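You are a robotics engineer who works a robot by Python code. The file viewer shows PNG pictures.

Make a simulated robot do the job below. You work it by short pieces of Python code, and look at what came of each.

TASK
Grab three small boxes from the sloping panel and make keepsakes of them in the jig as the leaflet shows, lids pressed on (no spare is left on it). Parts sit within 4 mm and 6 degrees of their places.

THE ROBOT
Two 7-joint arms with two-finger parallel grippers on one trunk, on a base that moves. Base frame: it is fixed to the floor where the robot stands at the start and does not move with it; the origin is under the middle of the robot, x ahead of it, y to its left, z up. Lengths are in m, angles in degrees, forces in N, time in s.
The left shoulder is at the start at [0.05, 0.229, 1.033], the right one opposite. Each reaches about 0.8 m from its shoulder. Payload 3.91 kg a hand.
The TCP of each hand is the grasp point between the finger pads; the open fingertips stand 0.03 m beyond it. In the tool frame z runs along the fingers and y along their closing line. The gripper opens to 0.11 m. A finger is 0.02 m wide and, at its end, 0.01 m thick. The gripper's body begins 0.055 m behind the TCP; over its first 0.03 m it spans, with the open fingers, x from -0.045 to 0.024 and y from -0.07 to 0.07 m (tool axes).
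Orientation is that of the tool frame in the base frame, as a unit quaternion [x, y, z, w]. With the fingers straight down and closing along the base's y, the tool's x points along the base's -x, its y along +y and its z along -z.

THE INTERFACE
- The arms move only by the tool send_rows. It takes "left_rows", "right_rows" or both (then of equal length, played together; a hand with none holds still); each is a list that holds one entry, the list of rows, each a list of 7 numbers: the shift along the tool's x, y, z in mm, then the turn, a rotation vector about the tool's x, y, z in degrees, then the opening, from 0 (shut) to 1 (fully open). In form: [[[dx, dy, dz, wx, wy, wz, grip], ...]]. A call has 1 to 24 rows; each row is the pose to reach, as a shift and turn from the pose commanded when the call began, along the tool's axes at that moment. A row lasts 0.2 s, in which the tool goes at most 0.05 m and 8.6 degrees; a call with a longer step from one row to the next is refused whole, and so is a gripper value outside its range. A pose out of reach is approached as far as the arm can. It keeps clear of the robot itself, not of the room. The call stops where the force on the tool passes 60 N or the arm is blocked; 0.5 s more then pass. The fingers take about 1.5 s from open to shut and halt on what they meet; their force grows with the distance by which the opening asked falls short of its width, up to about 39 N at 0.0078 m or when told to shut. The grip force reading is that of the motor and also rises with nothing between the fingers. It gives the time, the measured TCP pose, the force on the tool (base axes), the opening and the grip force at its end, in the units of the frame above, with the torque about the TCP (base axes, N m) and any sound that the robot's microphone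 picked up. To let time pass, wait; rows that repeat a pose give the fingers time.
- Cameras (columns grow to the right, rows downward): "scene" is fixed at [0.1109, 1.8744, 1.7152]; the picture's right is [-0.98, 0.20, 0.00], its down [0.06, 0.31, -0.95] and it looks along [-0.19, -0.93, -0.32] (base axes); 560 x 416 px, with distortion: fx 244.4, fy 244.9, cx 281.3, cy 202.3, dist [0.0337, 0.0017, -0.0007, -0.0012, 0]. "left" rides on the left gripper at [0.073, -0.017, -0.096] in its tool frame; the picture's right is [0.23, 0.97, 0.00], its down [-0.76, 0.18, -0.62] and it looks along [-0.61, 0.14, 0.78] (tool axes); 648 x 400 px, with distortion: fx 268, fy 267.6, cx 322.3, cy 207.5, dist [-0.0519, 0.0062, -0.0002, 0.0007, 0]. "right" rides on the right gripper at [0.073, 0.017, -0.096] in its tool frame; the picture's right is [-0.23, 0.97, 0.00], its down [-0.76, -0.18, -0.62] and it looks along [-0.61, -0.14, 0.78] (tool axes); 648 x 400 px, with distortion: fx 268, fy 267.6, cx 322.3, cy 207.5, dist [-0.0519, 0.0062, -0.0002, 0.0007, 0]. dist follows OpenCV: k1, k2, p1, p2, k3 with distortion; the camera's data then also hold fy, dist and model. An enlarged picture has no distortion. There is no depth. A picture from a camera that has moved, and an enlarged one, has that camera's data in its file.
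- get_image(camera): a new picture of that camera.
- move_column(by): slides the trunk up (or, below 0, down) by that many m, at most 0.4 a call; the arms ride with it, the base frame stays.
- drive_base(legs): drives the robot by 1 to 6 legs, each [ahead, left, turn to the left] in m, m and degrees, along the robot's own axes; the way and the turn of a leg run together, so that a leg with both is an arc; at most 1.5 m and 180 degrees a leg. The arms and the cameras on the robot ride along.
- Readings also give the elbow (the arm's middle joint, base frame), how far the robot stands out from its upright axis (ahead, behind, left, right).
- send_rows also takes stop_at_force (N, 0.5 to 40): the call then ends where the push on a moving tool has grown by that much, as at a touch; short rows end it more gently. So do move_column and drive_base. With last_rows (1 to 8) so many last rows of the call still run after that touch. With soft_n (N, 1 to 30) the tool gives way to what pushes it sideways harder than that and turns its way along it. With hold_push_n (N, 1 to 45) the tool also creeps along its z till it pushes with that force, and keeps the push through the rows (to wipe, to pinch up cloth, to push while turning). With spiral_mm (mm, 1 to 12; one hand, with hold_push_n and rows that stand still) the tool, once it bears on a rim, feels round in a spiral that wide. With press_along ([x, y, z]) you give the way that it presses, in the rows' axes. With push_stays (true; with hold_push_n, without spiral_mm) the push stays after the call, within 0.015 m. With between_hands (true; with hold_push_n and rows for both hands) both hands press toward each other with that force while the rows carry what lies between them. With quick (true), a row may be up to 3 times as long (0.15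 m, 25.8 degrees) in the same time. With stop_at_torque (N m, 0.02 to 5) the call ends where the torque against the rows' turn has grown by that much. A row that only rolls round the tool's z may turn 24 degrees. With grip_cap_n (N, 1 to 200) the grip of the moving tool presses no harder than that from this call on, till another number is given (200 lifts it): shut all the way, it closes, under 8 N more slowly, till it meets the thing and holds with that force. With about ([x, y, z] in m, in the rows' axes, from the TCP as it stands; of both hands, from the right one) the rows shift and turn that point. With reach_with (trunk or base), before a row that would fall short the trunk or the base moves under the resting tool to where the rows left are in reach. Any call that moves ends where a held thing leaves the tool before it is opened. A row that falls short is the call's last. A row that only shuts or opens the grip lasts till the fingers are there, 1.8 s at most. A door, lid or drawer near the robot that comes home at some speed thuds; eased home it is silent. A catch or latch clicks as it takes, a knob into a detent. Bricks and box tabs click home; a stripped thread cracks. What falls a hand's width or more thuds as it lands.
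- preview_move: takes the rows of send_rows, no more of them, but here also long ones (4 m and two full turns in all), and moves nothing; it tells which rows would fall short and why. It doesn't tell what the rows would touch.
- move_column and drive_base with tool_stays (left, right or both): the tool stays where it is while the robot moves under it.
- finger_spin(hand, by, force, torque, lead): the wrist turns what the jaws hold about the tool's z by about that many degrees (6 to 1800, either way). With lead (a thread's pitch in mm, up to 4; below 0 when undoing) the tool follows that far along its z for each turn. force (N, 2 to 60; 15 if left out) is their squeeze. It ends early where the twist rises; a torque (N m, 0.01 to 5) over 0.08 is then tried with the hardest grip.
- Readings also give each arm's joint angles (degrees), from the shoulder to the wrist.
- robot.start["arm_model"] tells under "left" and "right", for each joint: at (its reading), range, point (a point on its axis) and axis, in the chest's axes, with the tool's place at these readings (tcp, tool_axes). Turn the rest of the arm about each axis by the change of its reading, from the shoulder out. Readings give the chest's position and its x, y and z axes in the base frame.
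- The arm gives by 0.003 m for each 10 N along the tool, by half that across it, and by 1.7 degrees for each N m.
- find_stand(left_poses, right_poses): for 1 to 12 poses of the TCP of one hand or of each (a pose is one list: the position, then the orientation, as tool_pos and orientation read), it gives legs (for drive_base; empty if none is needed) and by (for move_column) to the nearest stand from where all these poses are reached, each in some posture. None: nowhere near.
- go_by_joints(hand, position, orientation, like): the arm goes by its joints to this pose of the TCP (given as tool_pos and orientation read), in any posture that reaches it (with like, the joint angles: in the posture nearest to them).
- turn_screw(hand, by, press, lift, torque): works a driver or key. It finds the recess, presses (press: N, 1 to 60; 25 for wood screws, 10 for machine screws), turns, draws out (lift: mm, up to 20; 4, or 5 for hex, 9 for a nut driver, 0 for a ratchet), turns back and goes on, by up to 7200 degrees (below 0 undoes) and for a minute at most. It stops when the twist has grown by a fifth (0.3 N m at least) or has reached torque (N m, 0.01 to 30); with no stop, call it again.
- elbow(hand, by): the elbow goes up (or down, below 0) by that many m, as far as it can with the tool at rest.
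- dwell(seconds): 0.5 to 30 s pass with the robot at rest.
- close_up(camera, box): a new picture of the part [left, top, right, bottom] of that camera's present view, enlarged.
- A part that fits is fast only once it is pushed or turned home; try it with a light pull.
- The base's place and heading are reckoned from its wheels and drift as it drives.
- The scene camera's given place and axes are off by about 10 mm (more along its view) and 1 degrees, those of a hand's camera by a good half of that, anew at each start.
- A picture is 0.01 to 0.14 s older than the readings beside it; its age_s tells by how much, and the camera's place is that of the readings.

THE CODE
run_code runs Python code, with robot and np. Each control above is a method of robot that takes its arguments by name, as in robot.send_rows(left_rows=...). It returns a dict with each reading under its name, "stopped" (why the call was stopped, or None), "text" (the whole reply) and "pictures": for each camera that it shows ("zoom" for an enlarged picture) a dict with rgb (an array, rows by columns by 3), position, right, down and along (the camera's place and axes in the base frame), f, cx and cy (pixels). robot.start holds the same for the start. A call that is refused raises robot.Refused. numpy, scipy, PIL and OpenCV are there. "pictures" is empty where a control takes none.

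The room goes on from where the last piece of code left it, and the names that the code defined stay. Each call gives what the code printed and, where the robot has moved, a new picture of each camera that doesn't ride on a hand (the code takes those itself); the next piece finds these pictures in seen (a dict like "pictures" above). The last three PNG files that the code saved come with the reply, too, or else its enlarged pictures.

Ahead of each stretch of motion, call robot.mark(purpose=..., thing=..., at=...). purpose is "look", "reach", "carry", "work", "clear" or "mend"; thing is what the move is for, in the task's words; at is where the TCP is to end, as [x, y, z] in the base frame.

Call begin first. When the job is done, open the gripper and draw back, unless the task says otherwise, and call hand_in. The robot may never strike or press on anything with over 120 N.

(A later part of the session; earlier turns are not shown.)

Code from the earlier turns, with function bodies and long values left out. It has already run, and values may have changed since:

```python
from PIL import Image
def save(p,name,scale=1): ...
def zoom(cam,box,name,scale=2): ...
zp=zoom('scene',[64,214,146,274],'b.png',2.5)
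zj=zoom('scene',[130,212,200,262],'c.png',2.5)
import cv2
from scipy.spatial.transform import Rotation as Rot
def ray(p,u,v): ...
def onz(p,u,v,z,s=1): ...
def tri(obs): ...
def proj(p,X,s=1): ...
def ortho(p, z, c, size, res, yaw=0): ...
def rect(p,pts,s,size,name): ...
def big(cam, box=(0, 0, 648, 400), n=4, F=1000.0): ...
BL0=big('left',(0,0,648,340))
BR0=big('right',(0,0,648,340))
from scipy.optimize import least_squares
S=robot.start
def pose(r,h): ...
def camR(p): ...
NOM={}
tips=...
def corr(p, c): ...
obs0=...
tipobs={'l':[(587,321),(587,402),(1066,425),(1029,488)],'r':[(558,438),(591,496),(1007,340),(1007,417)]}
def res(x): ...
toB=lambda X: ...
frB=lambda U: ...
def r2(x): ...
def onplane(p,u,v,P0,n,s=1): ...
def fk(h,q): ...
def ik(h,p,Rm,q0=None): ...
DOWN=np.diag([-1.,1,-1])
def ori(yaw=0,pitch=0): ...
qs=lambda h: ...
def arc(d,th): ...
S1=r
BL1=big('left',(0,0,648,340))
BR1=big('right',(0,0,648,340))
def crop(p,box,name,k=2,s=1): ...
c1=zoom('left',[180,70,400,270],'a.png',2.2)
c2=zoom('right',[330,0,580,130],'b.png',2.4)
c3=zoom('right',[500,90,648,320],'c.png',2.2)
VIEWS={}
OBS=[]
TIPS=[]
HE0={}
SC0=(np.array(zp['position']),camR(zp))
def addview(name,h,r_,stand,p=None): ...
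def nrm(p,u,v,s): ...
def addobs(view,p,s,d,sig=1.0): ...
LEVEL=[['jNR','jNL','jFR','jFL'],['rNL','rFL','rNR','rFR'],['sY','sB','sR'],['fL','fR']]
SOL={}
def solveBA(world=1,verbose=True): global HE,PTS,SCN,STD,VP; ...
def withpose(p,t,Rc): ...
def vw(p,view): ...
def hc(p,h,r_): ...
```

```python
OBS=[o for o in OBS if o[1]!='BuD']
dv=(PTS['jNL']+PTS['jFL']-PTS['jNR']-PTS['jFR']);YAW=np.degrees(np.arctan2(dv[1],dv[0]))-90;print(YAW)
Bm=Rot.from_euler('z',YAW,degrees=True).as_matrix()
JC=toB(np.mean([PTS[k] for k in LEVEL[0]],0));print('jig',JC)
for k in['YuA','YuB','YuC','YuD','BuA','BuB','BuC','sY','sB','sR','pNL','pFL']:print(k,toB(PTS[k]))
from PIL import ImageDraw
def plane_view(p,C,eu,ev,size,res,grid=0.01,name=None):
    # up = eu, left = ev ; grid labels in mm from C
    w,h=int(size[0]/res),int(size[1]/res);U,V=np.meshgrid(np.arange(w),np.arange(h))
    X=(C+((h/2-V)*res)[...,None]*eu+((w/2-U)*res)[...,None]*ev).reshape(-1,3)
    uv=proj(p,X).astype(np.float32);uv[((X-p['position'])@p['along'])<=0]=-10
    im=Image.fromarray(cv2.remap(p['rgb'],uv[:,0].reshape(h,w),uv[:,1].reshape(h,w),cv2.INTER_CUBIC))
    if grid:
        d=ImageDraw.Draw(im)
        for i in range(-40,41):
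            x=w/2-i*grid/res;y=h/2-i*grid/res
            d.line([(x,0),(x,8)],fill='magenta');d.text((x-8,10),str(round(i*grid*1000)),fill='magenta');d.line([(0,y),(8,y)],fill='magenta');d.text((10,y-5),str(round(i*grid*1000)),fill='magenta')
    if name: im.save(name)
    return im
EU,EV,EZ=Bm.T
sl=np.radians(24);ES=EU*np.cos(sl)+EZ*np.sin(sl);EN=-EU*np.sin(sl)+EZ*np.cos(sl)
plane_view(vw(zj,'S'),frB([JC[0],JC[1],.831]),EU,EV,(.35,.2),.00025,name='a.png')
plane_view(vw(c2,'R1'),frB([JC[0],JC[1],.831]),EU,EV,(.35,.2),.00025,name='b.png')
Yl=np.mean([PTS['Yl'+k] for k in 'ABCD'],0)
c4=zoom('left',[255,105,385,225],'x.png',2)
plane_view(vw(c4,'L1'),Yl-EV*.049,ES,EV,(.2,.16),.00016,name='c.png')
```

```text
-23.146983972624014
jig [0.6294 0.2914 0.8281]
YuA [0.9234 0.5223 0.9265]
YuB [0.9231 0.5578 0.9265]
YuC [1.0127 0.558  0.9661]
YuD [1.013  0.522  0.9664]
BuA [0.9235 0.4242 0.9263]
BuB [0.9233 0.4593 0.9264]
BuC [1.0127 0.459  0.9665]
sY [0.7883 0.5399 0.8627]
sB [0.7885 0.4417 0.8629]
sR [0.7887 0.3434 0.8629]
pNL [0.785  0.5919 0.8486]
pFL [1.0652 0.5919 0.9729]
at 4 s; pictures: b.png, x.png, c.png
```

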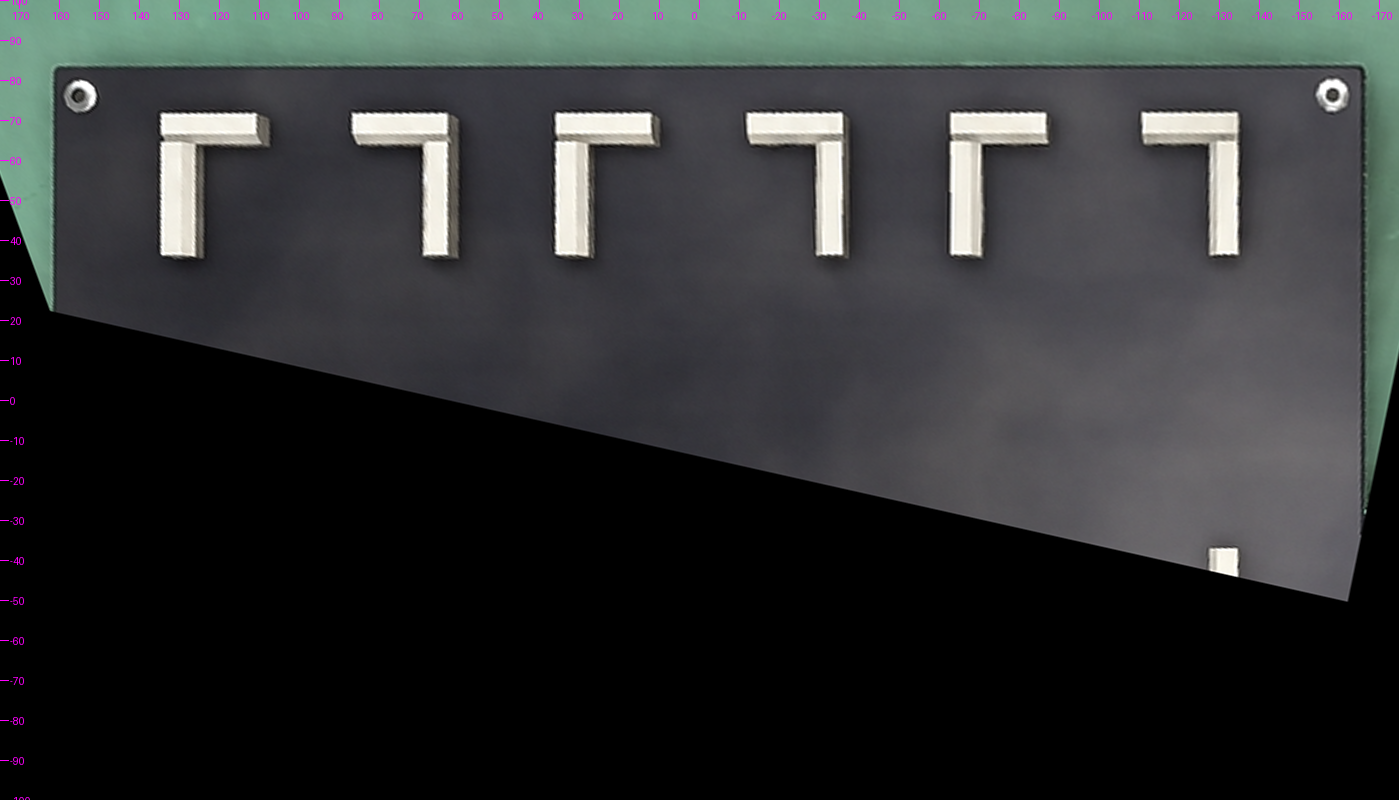

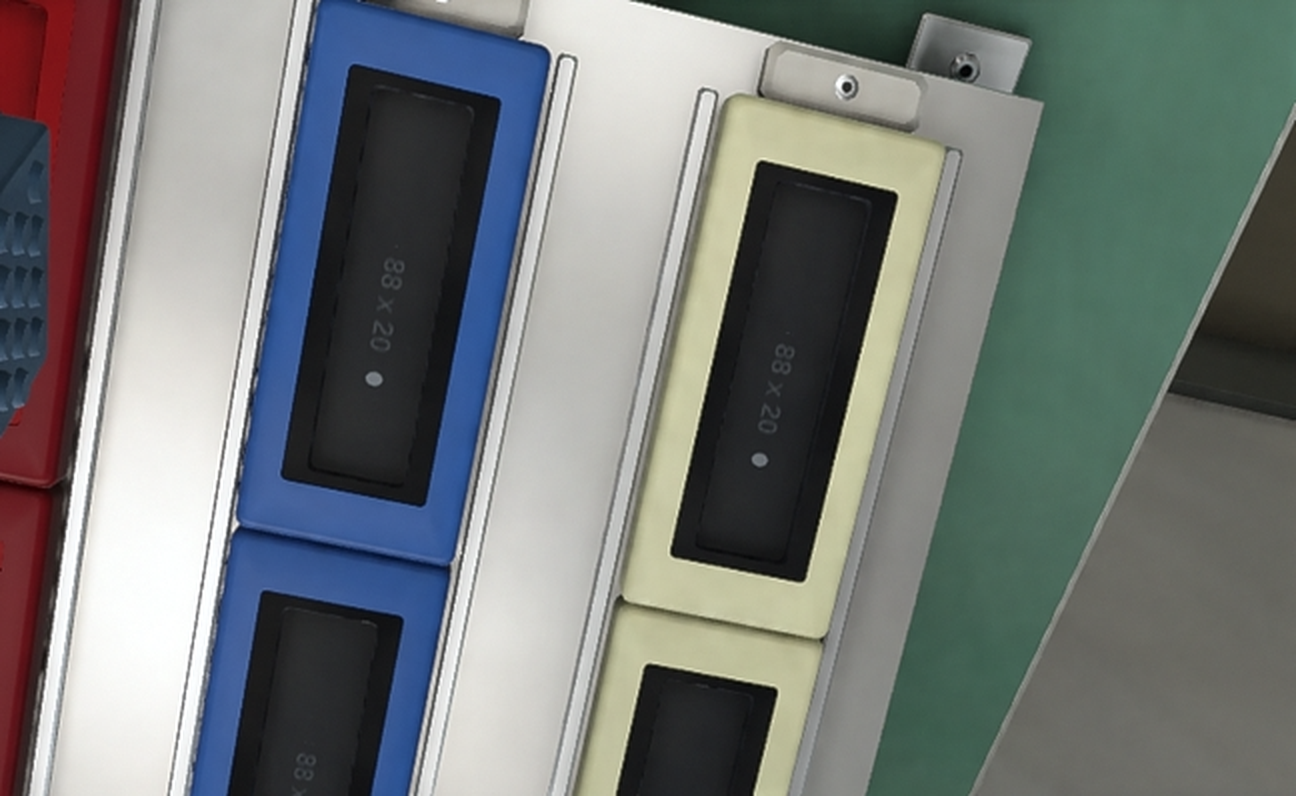

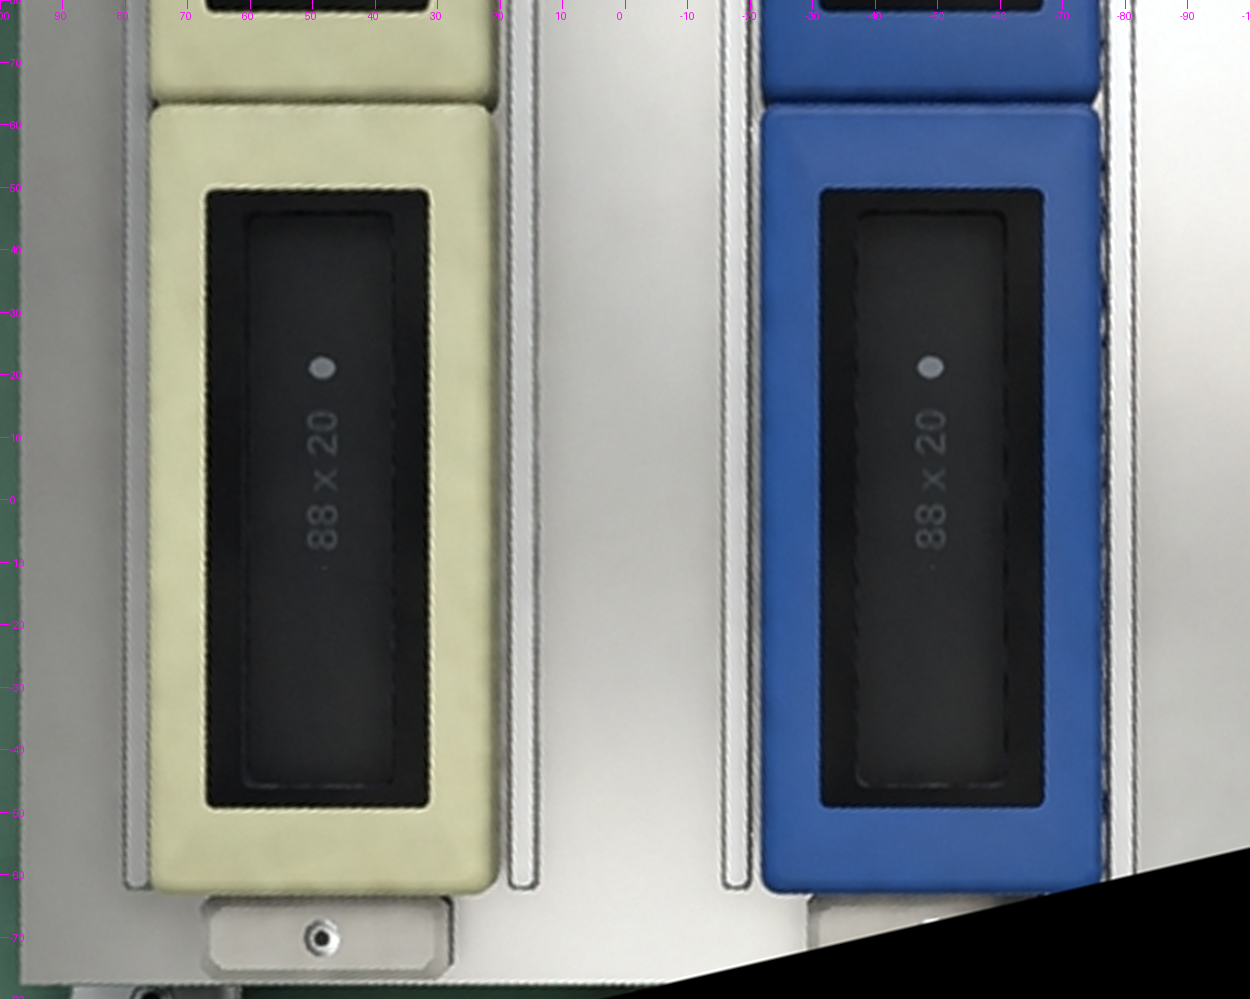

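```python
X=tri([(vw(c3,'R1'),887,108,2.2),(vw(c1,'L1'),624,158,2.2)]);print('rail under box top',(X[0]-Yl)@EN,X[1],'panel',(PTS['pNL']-Yl)@EN)
from scipy.ndimage import gaussian_filter1d
ST={'r':S1};GR={'left':1.0,'right':1.0}
def cur(h): return pose(ST['r'],h)
def path(h,wps,step=.036,rstep=7.,blend=.012,start=None,n=None):
    # wps: list of (pos,R,grip); returns absolute samples on a rounded, eased path
    t0,R0_=start or cur(h);W=[(t0,R0_,GR[h])]
    for p,Rm,g in wps: W.append((np.array(p,float),W[-1][1] if Rm is None else Rm,W[-1][2] if g is None else g))
    V=np.array([np.r_[R0_.T@(p-t0),Rot.from_matrix(R0_.T@Rm).as_rotvec(),g] for p,Rm,g in W])
    d=np.diff(V,axis=0);Ls=np.maximum(np.maximum(np.linalg.norm(d[:,:3],axis=1),np.degrees(np.linalg.norm(d[:,3:6],axis=1))/rstep*step),1e-5)
    s=np.r_[0,np.cumsum(Ls)];ss=np.linspace(0,s[-1],801);D=np.array([np.interp(ss,s,V[:,j]) for j in range(7)]).T
    if len(W)>2 and blend:
        E=np.vstack([2*D[0]-D[:0:-1],D,2*D[-1]-D[-2::-1]]);D=gaussian_filter1d(E,min(150,blend/(s[-1]/800)),axis=0)[800:1601]
    if n is None: n=min(24,int(np.ceil(s[-1]/step+1.6)))
    w=np.minimum(1,np.minimum(np.arange(n)+.8,np.arange(n)[::-1]+.6)/2.2);u=np.cumsum(w)/w.sum()*s[-1]
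    O=np.array([np.interp(u,ss,D[:,j]) for j in range(7)]).T;O[-1]=V[-1]
    O[:,:3]*=1000;O[:,3:6]=np.degrees(O[:,3:6]);O[:,6]=O[:,6].clip(0,1)
    return O.round(3).tolist()
def brief(r,h):
    t,Rm=pose(r,h);e=Rot.from_matrix(Bm.T@Rm@DOWN).as_euler('xyz',degrees=True)
    ex=[l for l in r['text'].split('\n') if not l.startswith(('left_','right_','time_s','trunk','robot x','stands','chest'))]
    print(h,'t',r['time_s'],'uvz',toB(t),'rpy',e.round(2),'F',toB(r[h+'_force']).round(1),'T',toB(r[h+'_torque']).round(2),'w',r[h+'_grip_width'],'gf',r[h+'_grasp_force'],'stop',r['stopped'],ex)
def rows(h,rw,**kw):
    r=robot.send_rows(**{h+'_rows':[rw]},**kw);ST['r']=r;GR[h]=rw[-1][6];brief(r,h);return r
def go(h,wps,step=.036,rstep=7.,blend=.012,n=None,start=None,**kw): return rows(h,path(h,wps,step,rstep,blend,n=n,start=start),**kw)
def prev(h,wps,**kw): print(robot.preview_move(**{h+'_rows':[path(h,wps,**kw)]})['text'])
def mark(p,t,at): robot.mark(purpose=p,thing=t,at=[round(float(v),4) for v in at])
RP=ori(YAW,24);RD=ori(YAW,0)
Yu=np.mean([PTS['Yu'+k] for k in 'ABCD'],0);print(toB(Yu))
pre=Yu+EN*(.03+.03)
print(np.array(path('left',[(pre+EN*.03,RP,.68),(pre,RP,.68)])))
prev('left',[(pre+EN*.03,RP,.68),(Yu+EN*.021,RP,.68)])
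```

```text
rail under box top -0.011725621794281651 [0.0, 0.0] panel -0.015304495793562533
[0.968  0.54   0.9464]
[[  -9.383    2.318    7.163    0.007   -1.055    0.034    0.986]
 [ -30.494    7.534   23.281    0.023   -3.428    0.109    0.954]
 [ -56.296   13.909   42.98     0.043   -6.328    0.201    0.916]
 [ -82.098   20.284   62.678    0.062   -9.228    0.293    0.877]
 [-107.9     26.659   82.377    0.082  -12.128    0.386    0.838]
 [-133.702   33.034  102.076    0.102  -15.029    0.478    0.8  ]
 [-159.505   39.409  121.775    0.121  -17.929    0.57     0.761]
 [-185.305   45.783  141.475    0.141  -20.829    0.662    0.722]
 [-209.839   51.484  162.255    0.158  -23.431    0.745    0.688]
 [-221.973   52.599  182.234    0.162  -23.983    0.762    0.68 ]
 [-225.714   52.588  190.415    0.162  -24.       0.763    0.68 ]]
every row is in reach
at 4 s; pictures: scene
```

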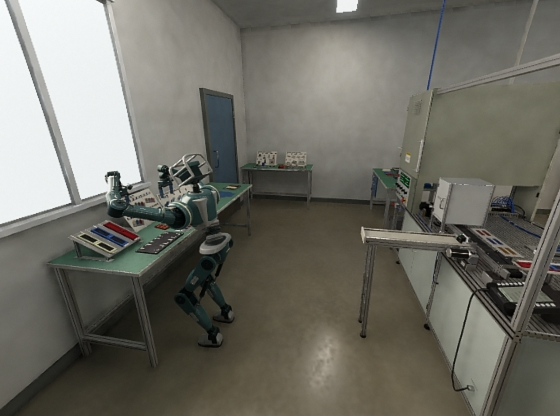

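```python
mark('reach','yellow box',Yu+EN*.021)
r=go('left',[(pre+EN*.03,RP,.66),(Yu+EN*.052,RP,.66)]);S2=r;print(r['text'])
BL2=big('left',(0,0,648,340));save(BL2,'a.png',.6)
z1=zoom('scene',[64,190,146,264],'b.png',2.2)
```

```text
left t 6.9 uvz [0.9484 0.5404 0.9935] rpy [  0.09 -23.91  -0.11] F [-0.2 -0.8 -0.8] T [ 0.03 -0.02 -0.03] w 0.0727 gf 0.1 stop None ["left joints allow a turn about the tool's z of: [190.0, -140.0]"]
time_s: 6.9
left_tool_pos: [1.0845, 0.1241, 0.9935]
left_orientation: [0.197, 0.958, -0.041, 0.203]
left_force: [-0.5, -0.7, -0.8]
left_torque: [0.02, -0.03, -0.03]
left_grip_width: 0.0727
left_grasp_force: 0.1
left_joint angles: [98.2, 34.7, -98.9, 60.9, 87.2, -68.1, 27.1]
left_elbow: [0.8001, 0.3612, 1.1667]
right_tool_pos: [0.6494, -0.1738, 1.1646]
right_orientation: [0.194, 0.981, 0.0, -0.001]
right_force: [-0.8, 0.1, -0.4]
right_torque: [-0.02, -0.01, 0.0]
right_grip_width: 0.1099
right_grasp_force: 0.1
right_joint angles: [109.0, 39.9, -71.1, 104.3, -66.1, 115.3, -107.7]
right_elbow: [0.4637, -0.3688, 1.2178]
left joints allow a turn about the tool's z of: [190.0, -140.0]
trunk travel left (down, up): [-0.352, 0.151]
robot x, y, heading: [0.3586, 0.1265, -22.6]
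stands out: [0.692, 0.295, 0.453, 0.481]
chest position: [0.3578, 0.1232, 1.1322]
chest axes: [[0.9244, -0.3813, 0.0], [0.3813, 0.9244, 0.0], [0.0, 0.0, 1.0]]
at 7 s; pictures: scene, a.png, b.png
```

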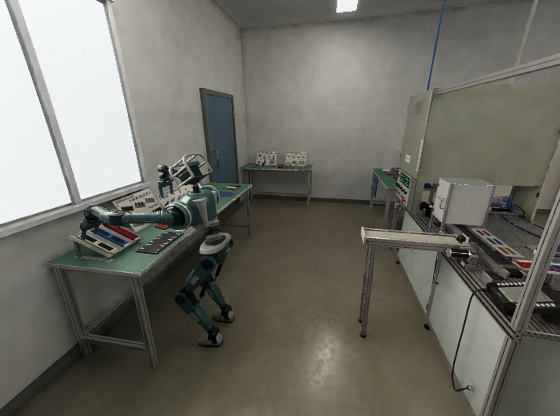

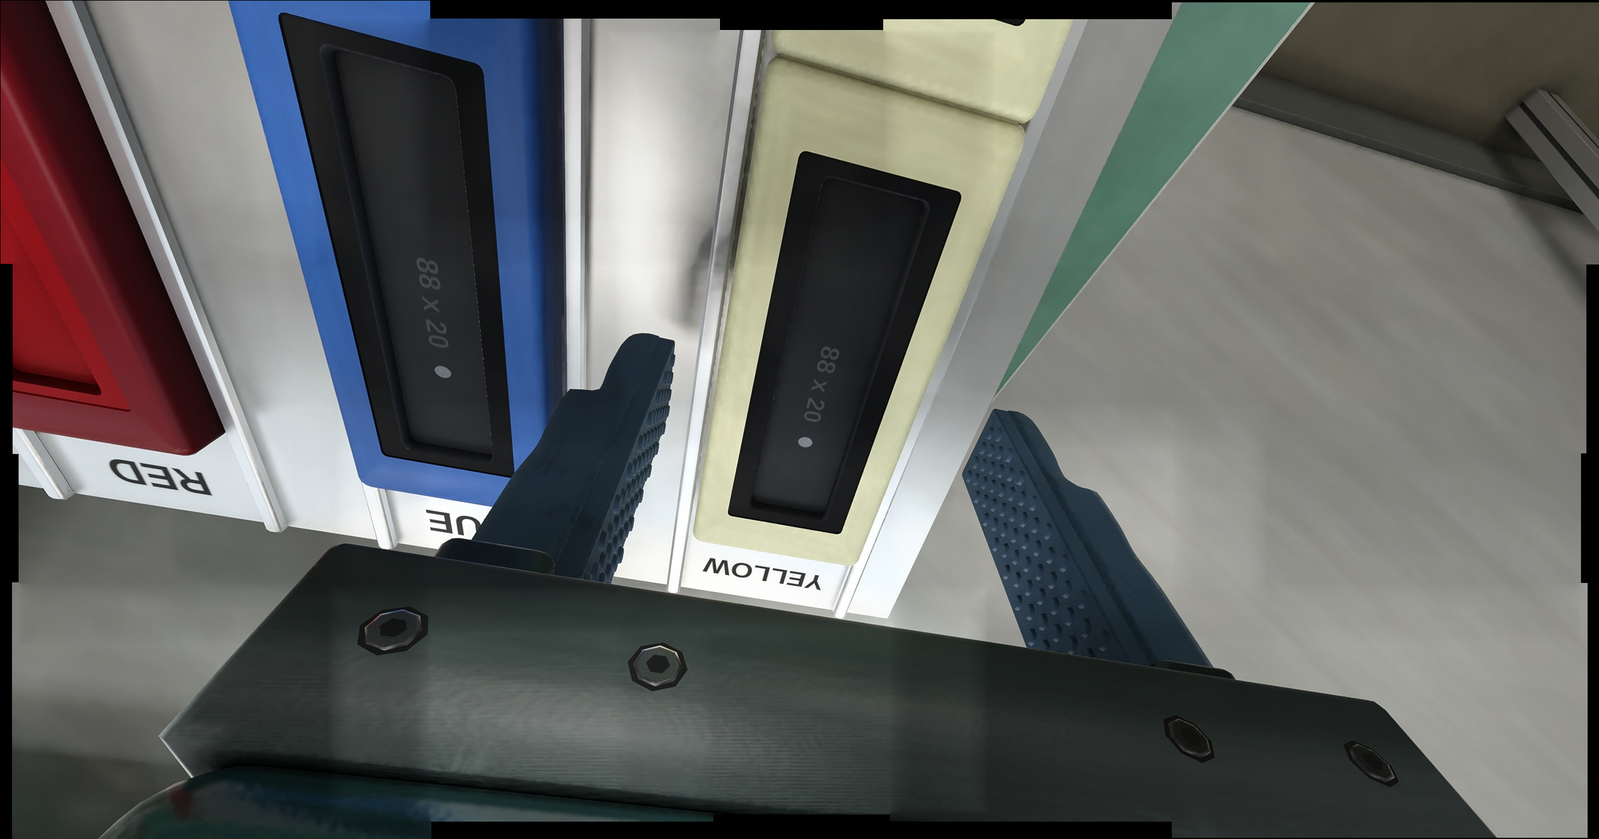

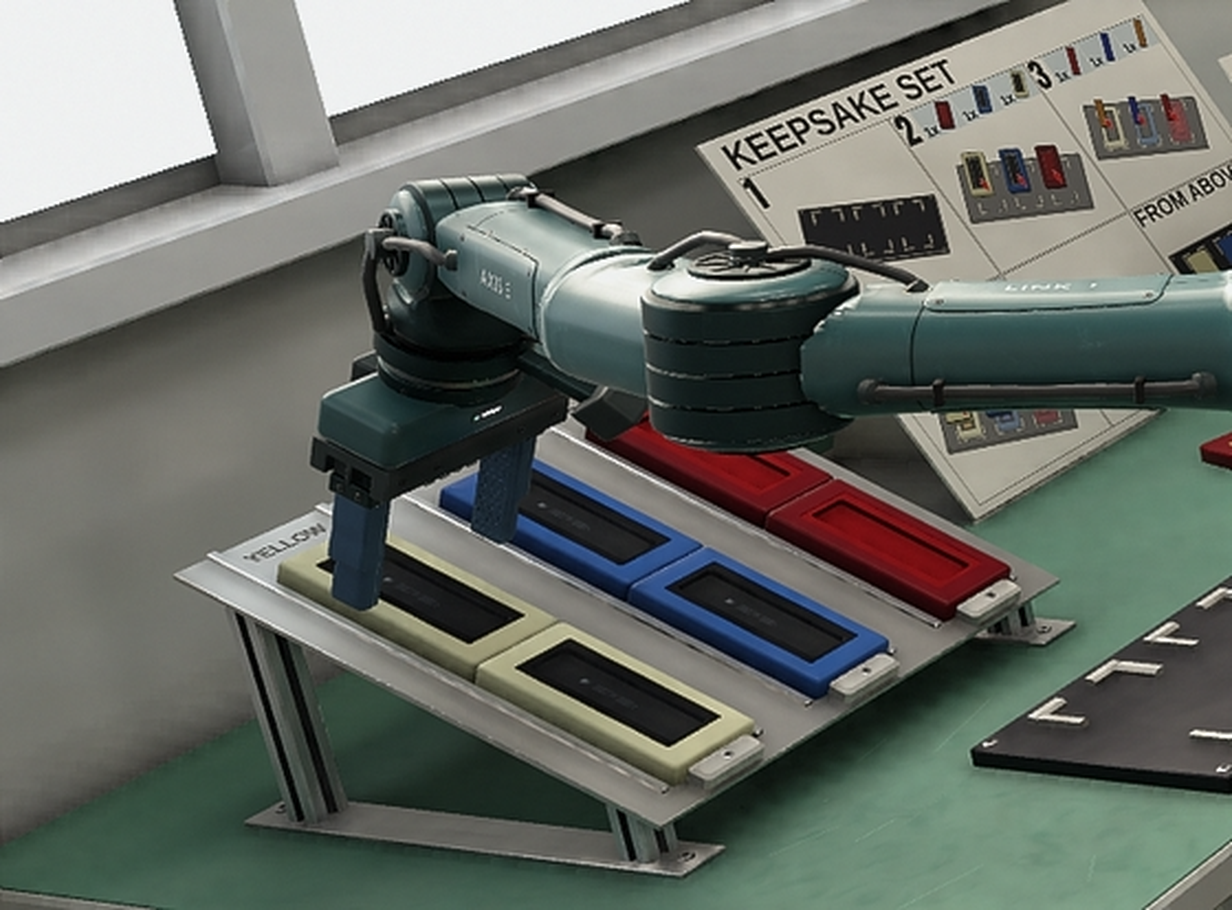

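```python
addview('L2','left',S2,1,BL2)
d={'YuA':(802,150.5),'YuB':(962.5,192),'YuC':(841,534.5),'YuD':(727.5,516),'BuA':(278.5,11.5),'BuB':(483,65.5),'BuD':(381.5,456),'dYu':(805,442),'dBu':(442.5,372),'pFL':(889,617)}
pp=hc(BL2,'left',S2)
for k in d:
    if k in PTS: print(k,proj(pp,PTS[k],.6)[0]-d[k])
addobs('L2',BL2,.6,d,1.2);addobs('S',zp,2.5,{'BuD':(579,241)},2)
w=.0727/2
for X,(u,v) in(([.01,-w,.03],(673,341)),([.01,w,.03],(994,409)),([-.01,w,.03],(963,476))): TIPS.append(('left',np.array(X),nrm(BL2,u,v,.6),3/600))
solveBA()
def refresh():
    global YAW,Bm,EU,EV,EZ,ES,EN,RP,RD,JC
    dv=(PTS['jNL']+PTS['jFL']-PTS['jNR']-PTS['jFR']);YAW=np.degrees(np.arctan2(dv[1],dv[0]))-90
    Bm=Rot.from_euler('z',YAW,degrees=True).as_matrix();EU,EV,EZ=Bm.T;ES=EU*np.cos(sl)+EZ*np.sin(sl);EN=-EU*np.sin(sl)+EZ*np.cos(sl)
    RP=ori(YAW,24);RD=ori(YAW,0);JC=toB(np.mean([PTS[k] for k in LEVEL[0]],0));print('yaw',YAW,'jig',JC)
refresh()
t,Rm=cur('left')
for k in d:print(k,Rm.T@(PTS[k]-t))
Yu=np.mean([PTS['Yu'+k] for k in 'ABCD'],0);Bu=np.mean([PTS['Bu'+k] for k in 'ABCD'],0);print(Rm.T@(Yu-t),Rm.T@(Bu-t))
for h,X,n_,s_ in TIPS: c=HE[h][1].T@(X-HE[h][0]);print(h,X,(c[:2]/c[2]-n_)*600)
```

```text
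YuA [ -0.6375 -15.5116]
YuB [  1.4599 -14.796 ]
YuC [  0.716  -10.9482]
YuD [ -0.4018 -11.374 ]
BuA [ -1.588  -18.1402]
BuB [ -4.0567 -18.0655]
BuD [-117.7818   -5.5222]
dYu [  1.4653 -12.1579]
dBu [  0.1513 -13.589 ]
pFL [-0.7383 -4.972 ]
cost 29.3 n 116 worst [('S', 'BuB', np.float64(1.5)), ('L1', 'pNR', np.float64(1.2)), ('L1', 'BuB', np.float64(1.2)), ('S', 'fR', np.float64(1.1))]
[[-0.0015 -0.0088  0.0093 -0.002   0.0046 -0.0066]
 [-0.0015 -0.001   0.0041 -0.0072 -0.0061  0.0031]
 [-0.0044  0.0006  0.005   0.0008  0.0048 -0.0034]] 
sd [0.0022 0.0018 0.0019 0.0004 0.0004 0.0007 0.0027 0.0021 0.0019 0.0006
 0.0006 0.0008] 
stands [-0.005   0.0044 -0.0068]
yaw -23.152969163566553 jig [0.6311 0.292  0.8286]
YuA [ 0.0477 -0.0179  0.0504]
YuB [0.048  0.0175 0.0502]
YuC [-0.0505  0.018   0.0498]
YuD [-0.0509 -0.0179  0.0497]
BuA [ 0.0476 -0.1161  0.0505]
BuB [ 0.0476 -0.0807  0.0508]
BuD [-0.05   -0.1153  0.0483]
dYu [-0.0226 -0.0002  0.0542]
dBu [-0.0229 -0.0983  0.0541]
pFL [-0.1008  0.0524  0.0652]
[-0.0014 -0.0001  0.05  ] [-0.0013 -0.0983  0.0498]
left [ 0.01  -0.055  0.03 ] [0.5173 0.6708]
left [-0.01  -0.055  0.03 ] [-0.4166  2.9298]
left [0.01  0.055 0.03 ] [ 0.921  -1.2801]
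left [-0.01   0.055  0.03 ] [-0.9703  2.4081]
right [ 0.01  -0.055  0.03 ] [-0.6381 -1.0224]
right [-0.01  -0.055  0.03 ] [1.5149 2.3335]
right [0.01  0.055 0.03 ] [-2.179 -1.545]
right [-0.01   0.055  0.03 ] [-0.4108 -2.4751]
left [ 0.01   -0.0364  0.03  ] [ 4.0114 -0.2789]
left [0.01   0.0364 0.03  ] [-0.7578 -0.9638]
left [-0.01    0.0364  0.03  ] [-3.3808  1.1616]
at 7 s; pictures: none, as the robot has not moved
```

```python
def grasp(h,p,Rm,cap=20,step=.016,pre=None):
    rw=path(h,(pre or [])+[(p,Rm,None)],step=step);rw.append(rw[-1][:6]+[0.0]);return rows(h,rw,grip_cap_n=cap)
r=grasp('left',Yu+EN*.021,RP);S3=r
BL3=big('left',(160,0,520,270));save(BL3,'a.png',.8)
```

```text
left t 8.9 uvz [0.9599 0.5392 0.9671] rpy [ -0.18 -23.96   0.06] F [ 0.3 -0.5 -0.1] T [-0.04  0.04 -0.02] w 0.0679 gf 18.3 stop None ["left joints allow a turn about the tool's z of: [190.0, -140.0]"]
at 9 s; pictures: scene, a.png
```

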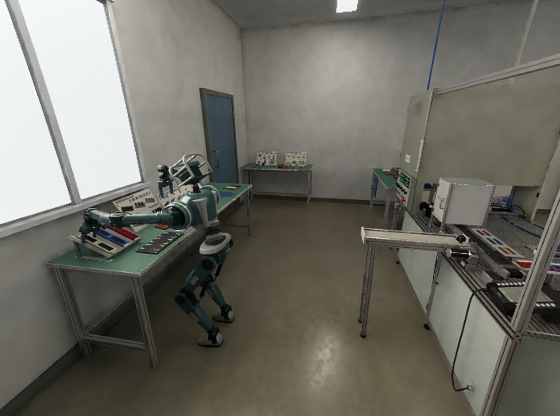

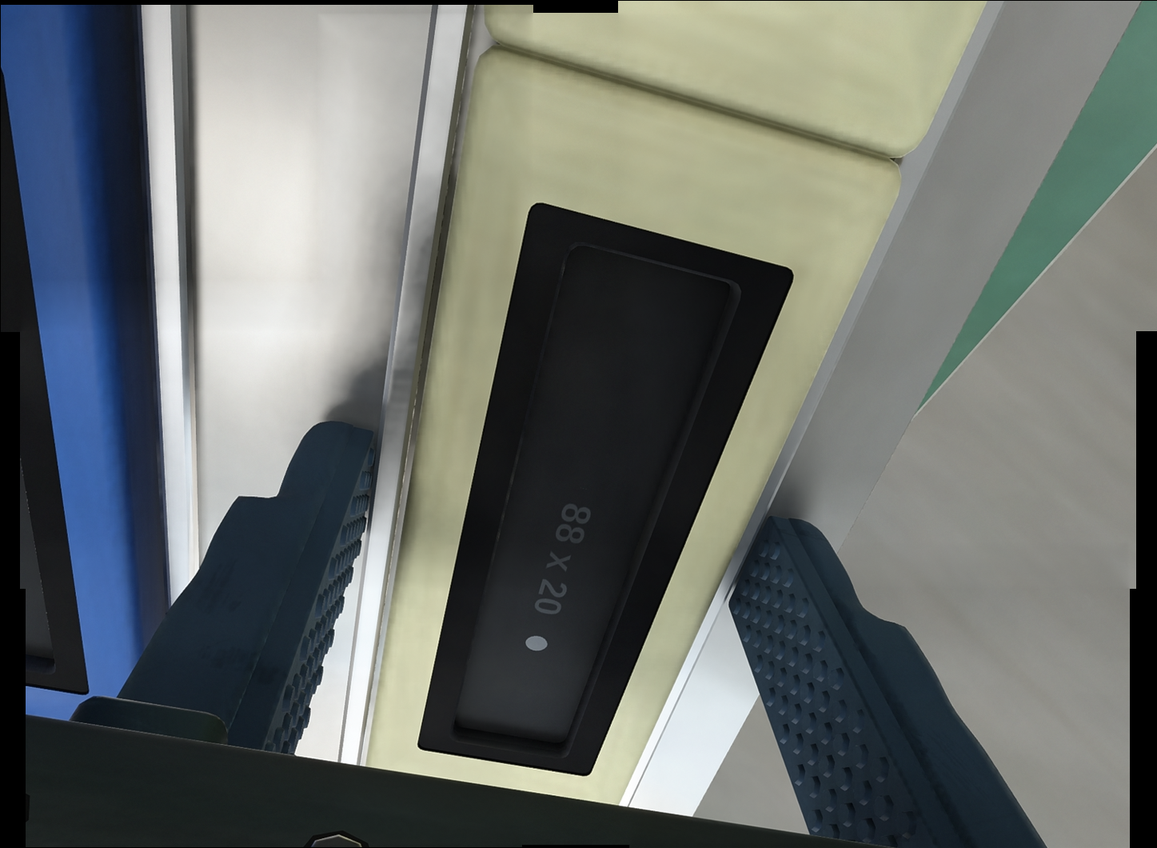

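```python
def toolcam(p,h): return withpose(p,*HE[h])
pt=toolcam(BL3,'left')
MOD=np.array([[.0492,-.0178,0],[.0492,.0178,0],[-.0492,.0178,0],[-.0492,-.0178,0]])
def pnp(p,M,uv,s,x0=(0,0,0,0,0,.02)):
    f=lambda x:(proj(p,Rot.from_rotvec(x[:3]).apply(M)+x[3:],s)-uv).ravel()
    q=least_squares(f,x0);print('rot',np.degrees(q.x[:3]).round(2),'pos mm',(q.x[3:]*1000).round(2),'res',np.abs(q.fun).max().round(1));return q.x
pnp(pt,MOD,np.array([(532,201),(796.5,270),(589,777),(416.5,749)]),.8)
for u,v in[(372,431),(771,516),(729,603)]:print('tip',onz(pt,u,v,.03,.8))
z1=zoom('scene',[72,214,112,244],'a.png',2.2)
z2=zoom('right',[560,150,648,290],'b.png',2)
z3=zoom('left',[220,80,450,220],'c.png',2)
print(z3.keys(),robot.get_image(camera='left').keys())
```

```text
rot [-0.11 -0.31  0.13] pos mm [-0.56  0.08 20.06] res 0.4
tip [ 0.0098 -0.0347  0.03  ]
tip [0.0098 0.0342 0.03  ]
tip [-0.009  0.034  0.03 ]
dict_keys(['position', 'right', 'down', 'along', 'f', 'cx', 'cy', 'age_s', 'rgb']) dict_keys(['stopped', 'text', 'taken', 'pictures'])
at 9 s; pictures: a.png, b.png, c.png
```

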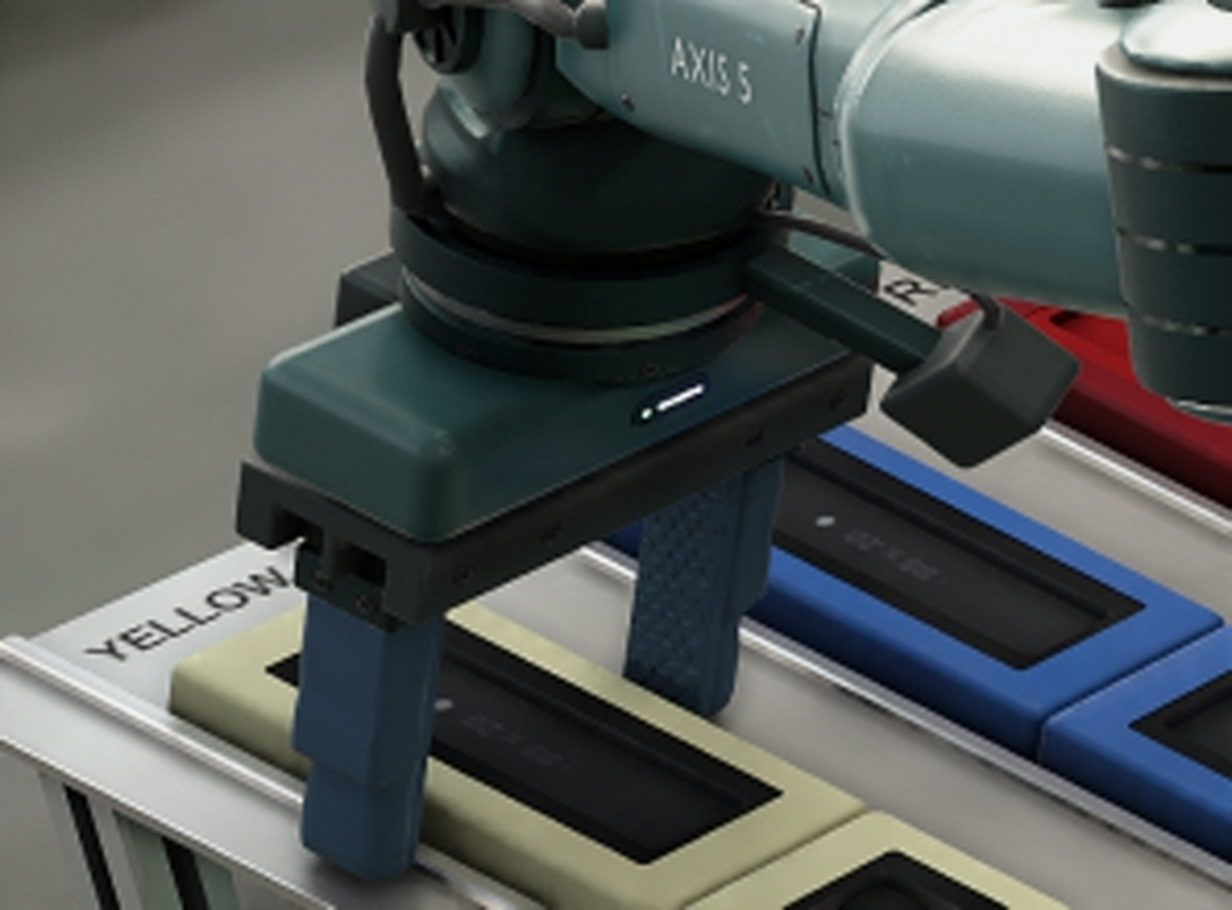

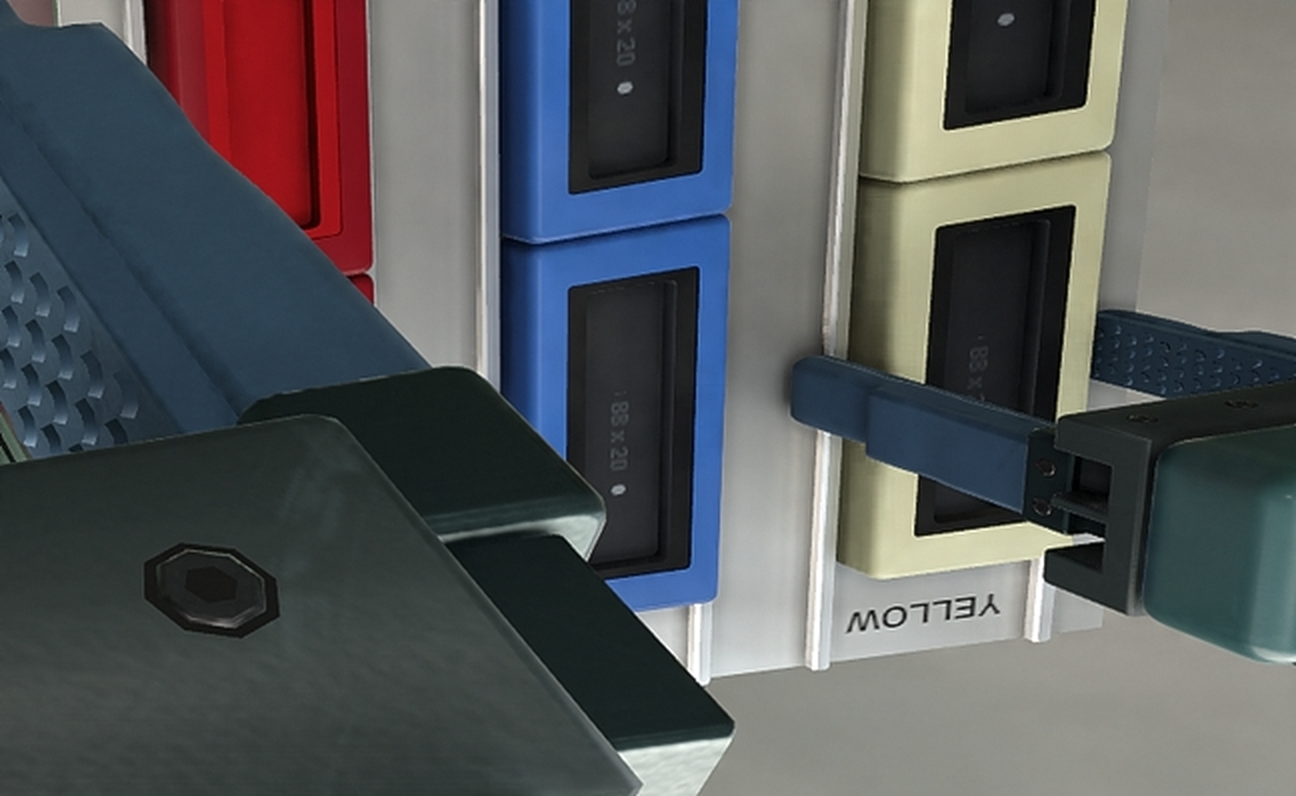

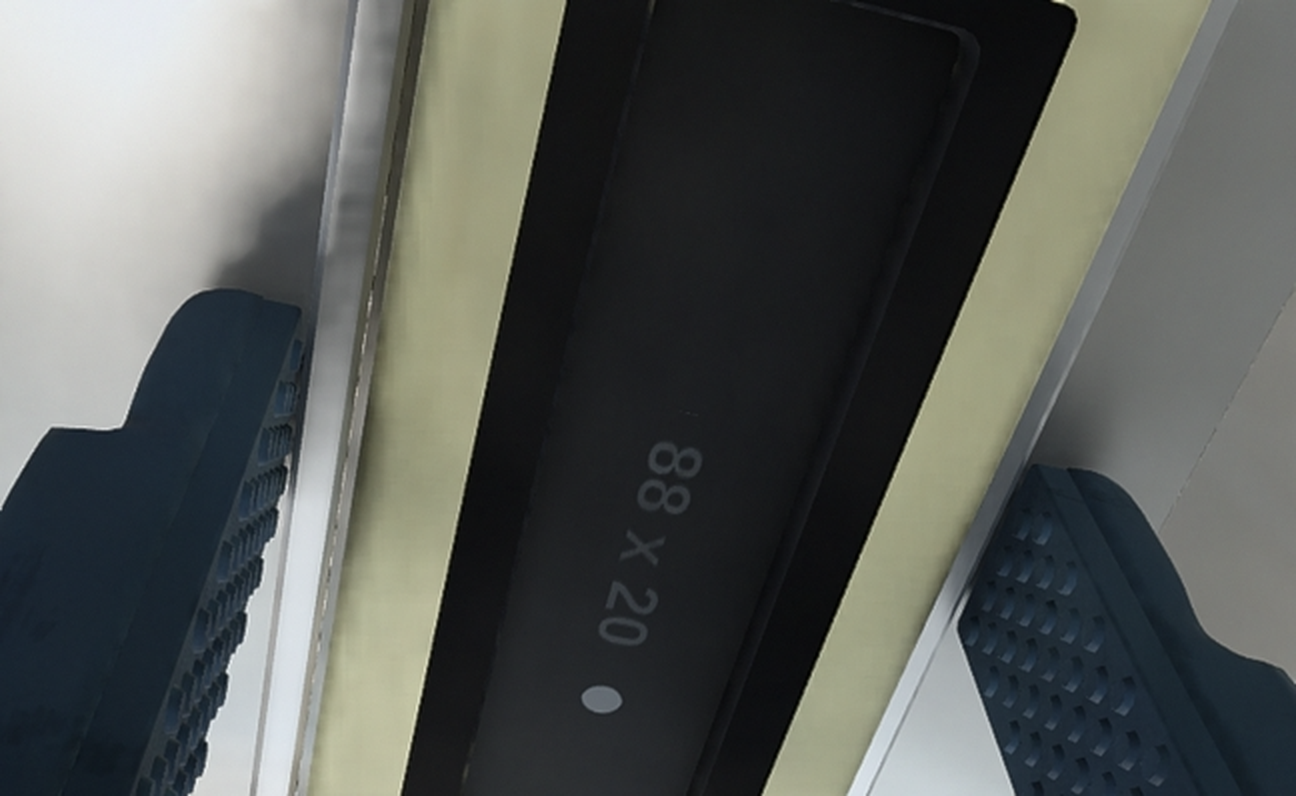

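```python
addview('L3','left',S3,1,BL3)
addobs('L3',BL3,.8,{'dYu':(536,643)},1.2)
t,Rm=cur('left');mark('mend','yellow box',t+EN*.0025)
r=rows('left',[[0,0,0,0,0,0,.65],[0,0,-2.5,0,0,0,.65],[0,0,-2.5,0,0,0,0]],grip_cap_n=20);S4=r
BL4=big('left',(160,0,520,270));save(BL4,'a.png',.8)
```

```text
left t 10.5 uvz [0.9592 0.5386 0.9703] rpy [ -0.18 -24.08   0.18] F [-0.7  0.3 -1. ] T [ 0.03 -0.03 -0.04] w 0.0547 gf 18.5 stop None ["left joints allow a turn about the tool's z of: [190.0, -140.0]"]
at 11 s; pictures: scene, a.png
```

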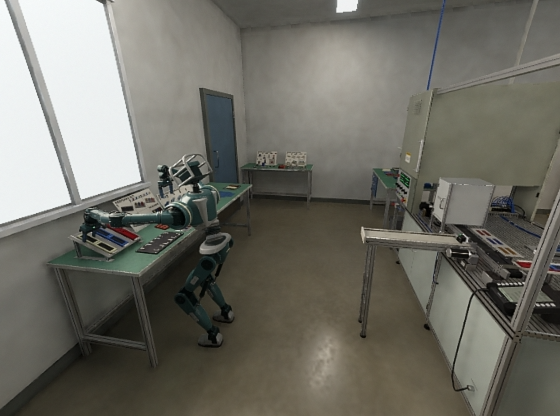

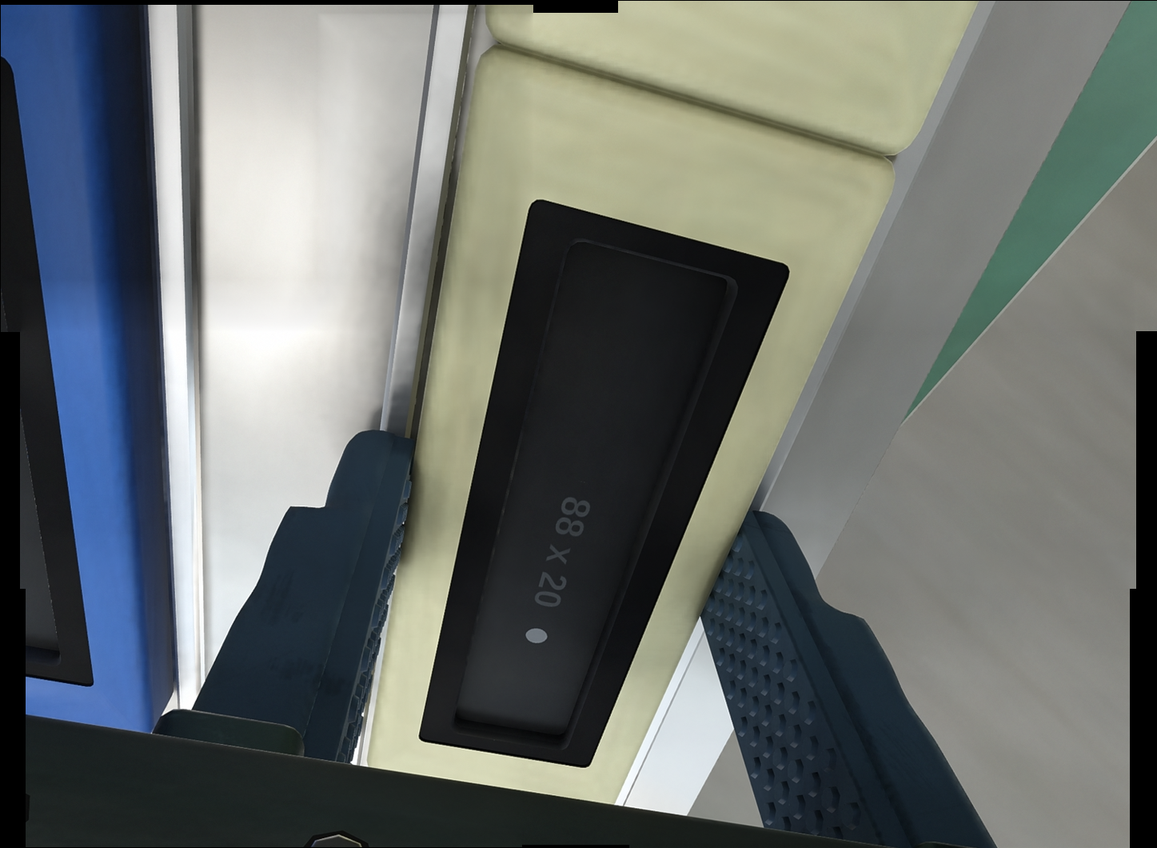

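```python
pnp(toolcam(BL4,'left'),MOD,np.array([(532,197.5),(792.5,265),(588,769),(417.5,741)]),.8)
def nest(i,z): return frB([JC[0],JC[1]+.0985*i,z])
t,Rm=cur('left');mark('carry','yellow box',nest(1,.8655))
r=go('left',[(t+EN*.05+ES*.005,Rm,None),(nest(1,.935)+EU*.01,RD,None),(nest(1,.885),RD,None)],step=.034);S5=r
BL5=big('left',(0,0,648,340));save(BL5,'a.png',.6)
z2=zoom('right',[400,0,648,150],'b.png',2)
```

```text
rot [ 0.01 -0.29  0.15] pos mm [-0.47  0.06 22.19] res 0.7
left t 14.0 uvz [0.6326 0.3909 0.8853] rpy [ 0.09  0.14 -0.03] F [ 0.3  0.8 -1. ] T [-0.02 -0.01  0.03] w 0.0547 gf 18.5 stop None ["left joints allow a turn about the tool's z of: [250.0, -90.0]"]
at 14 s; pictures: scene, a.png, b.png
```

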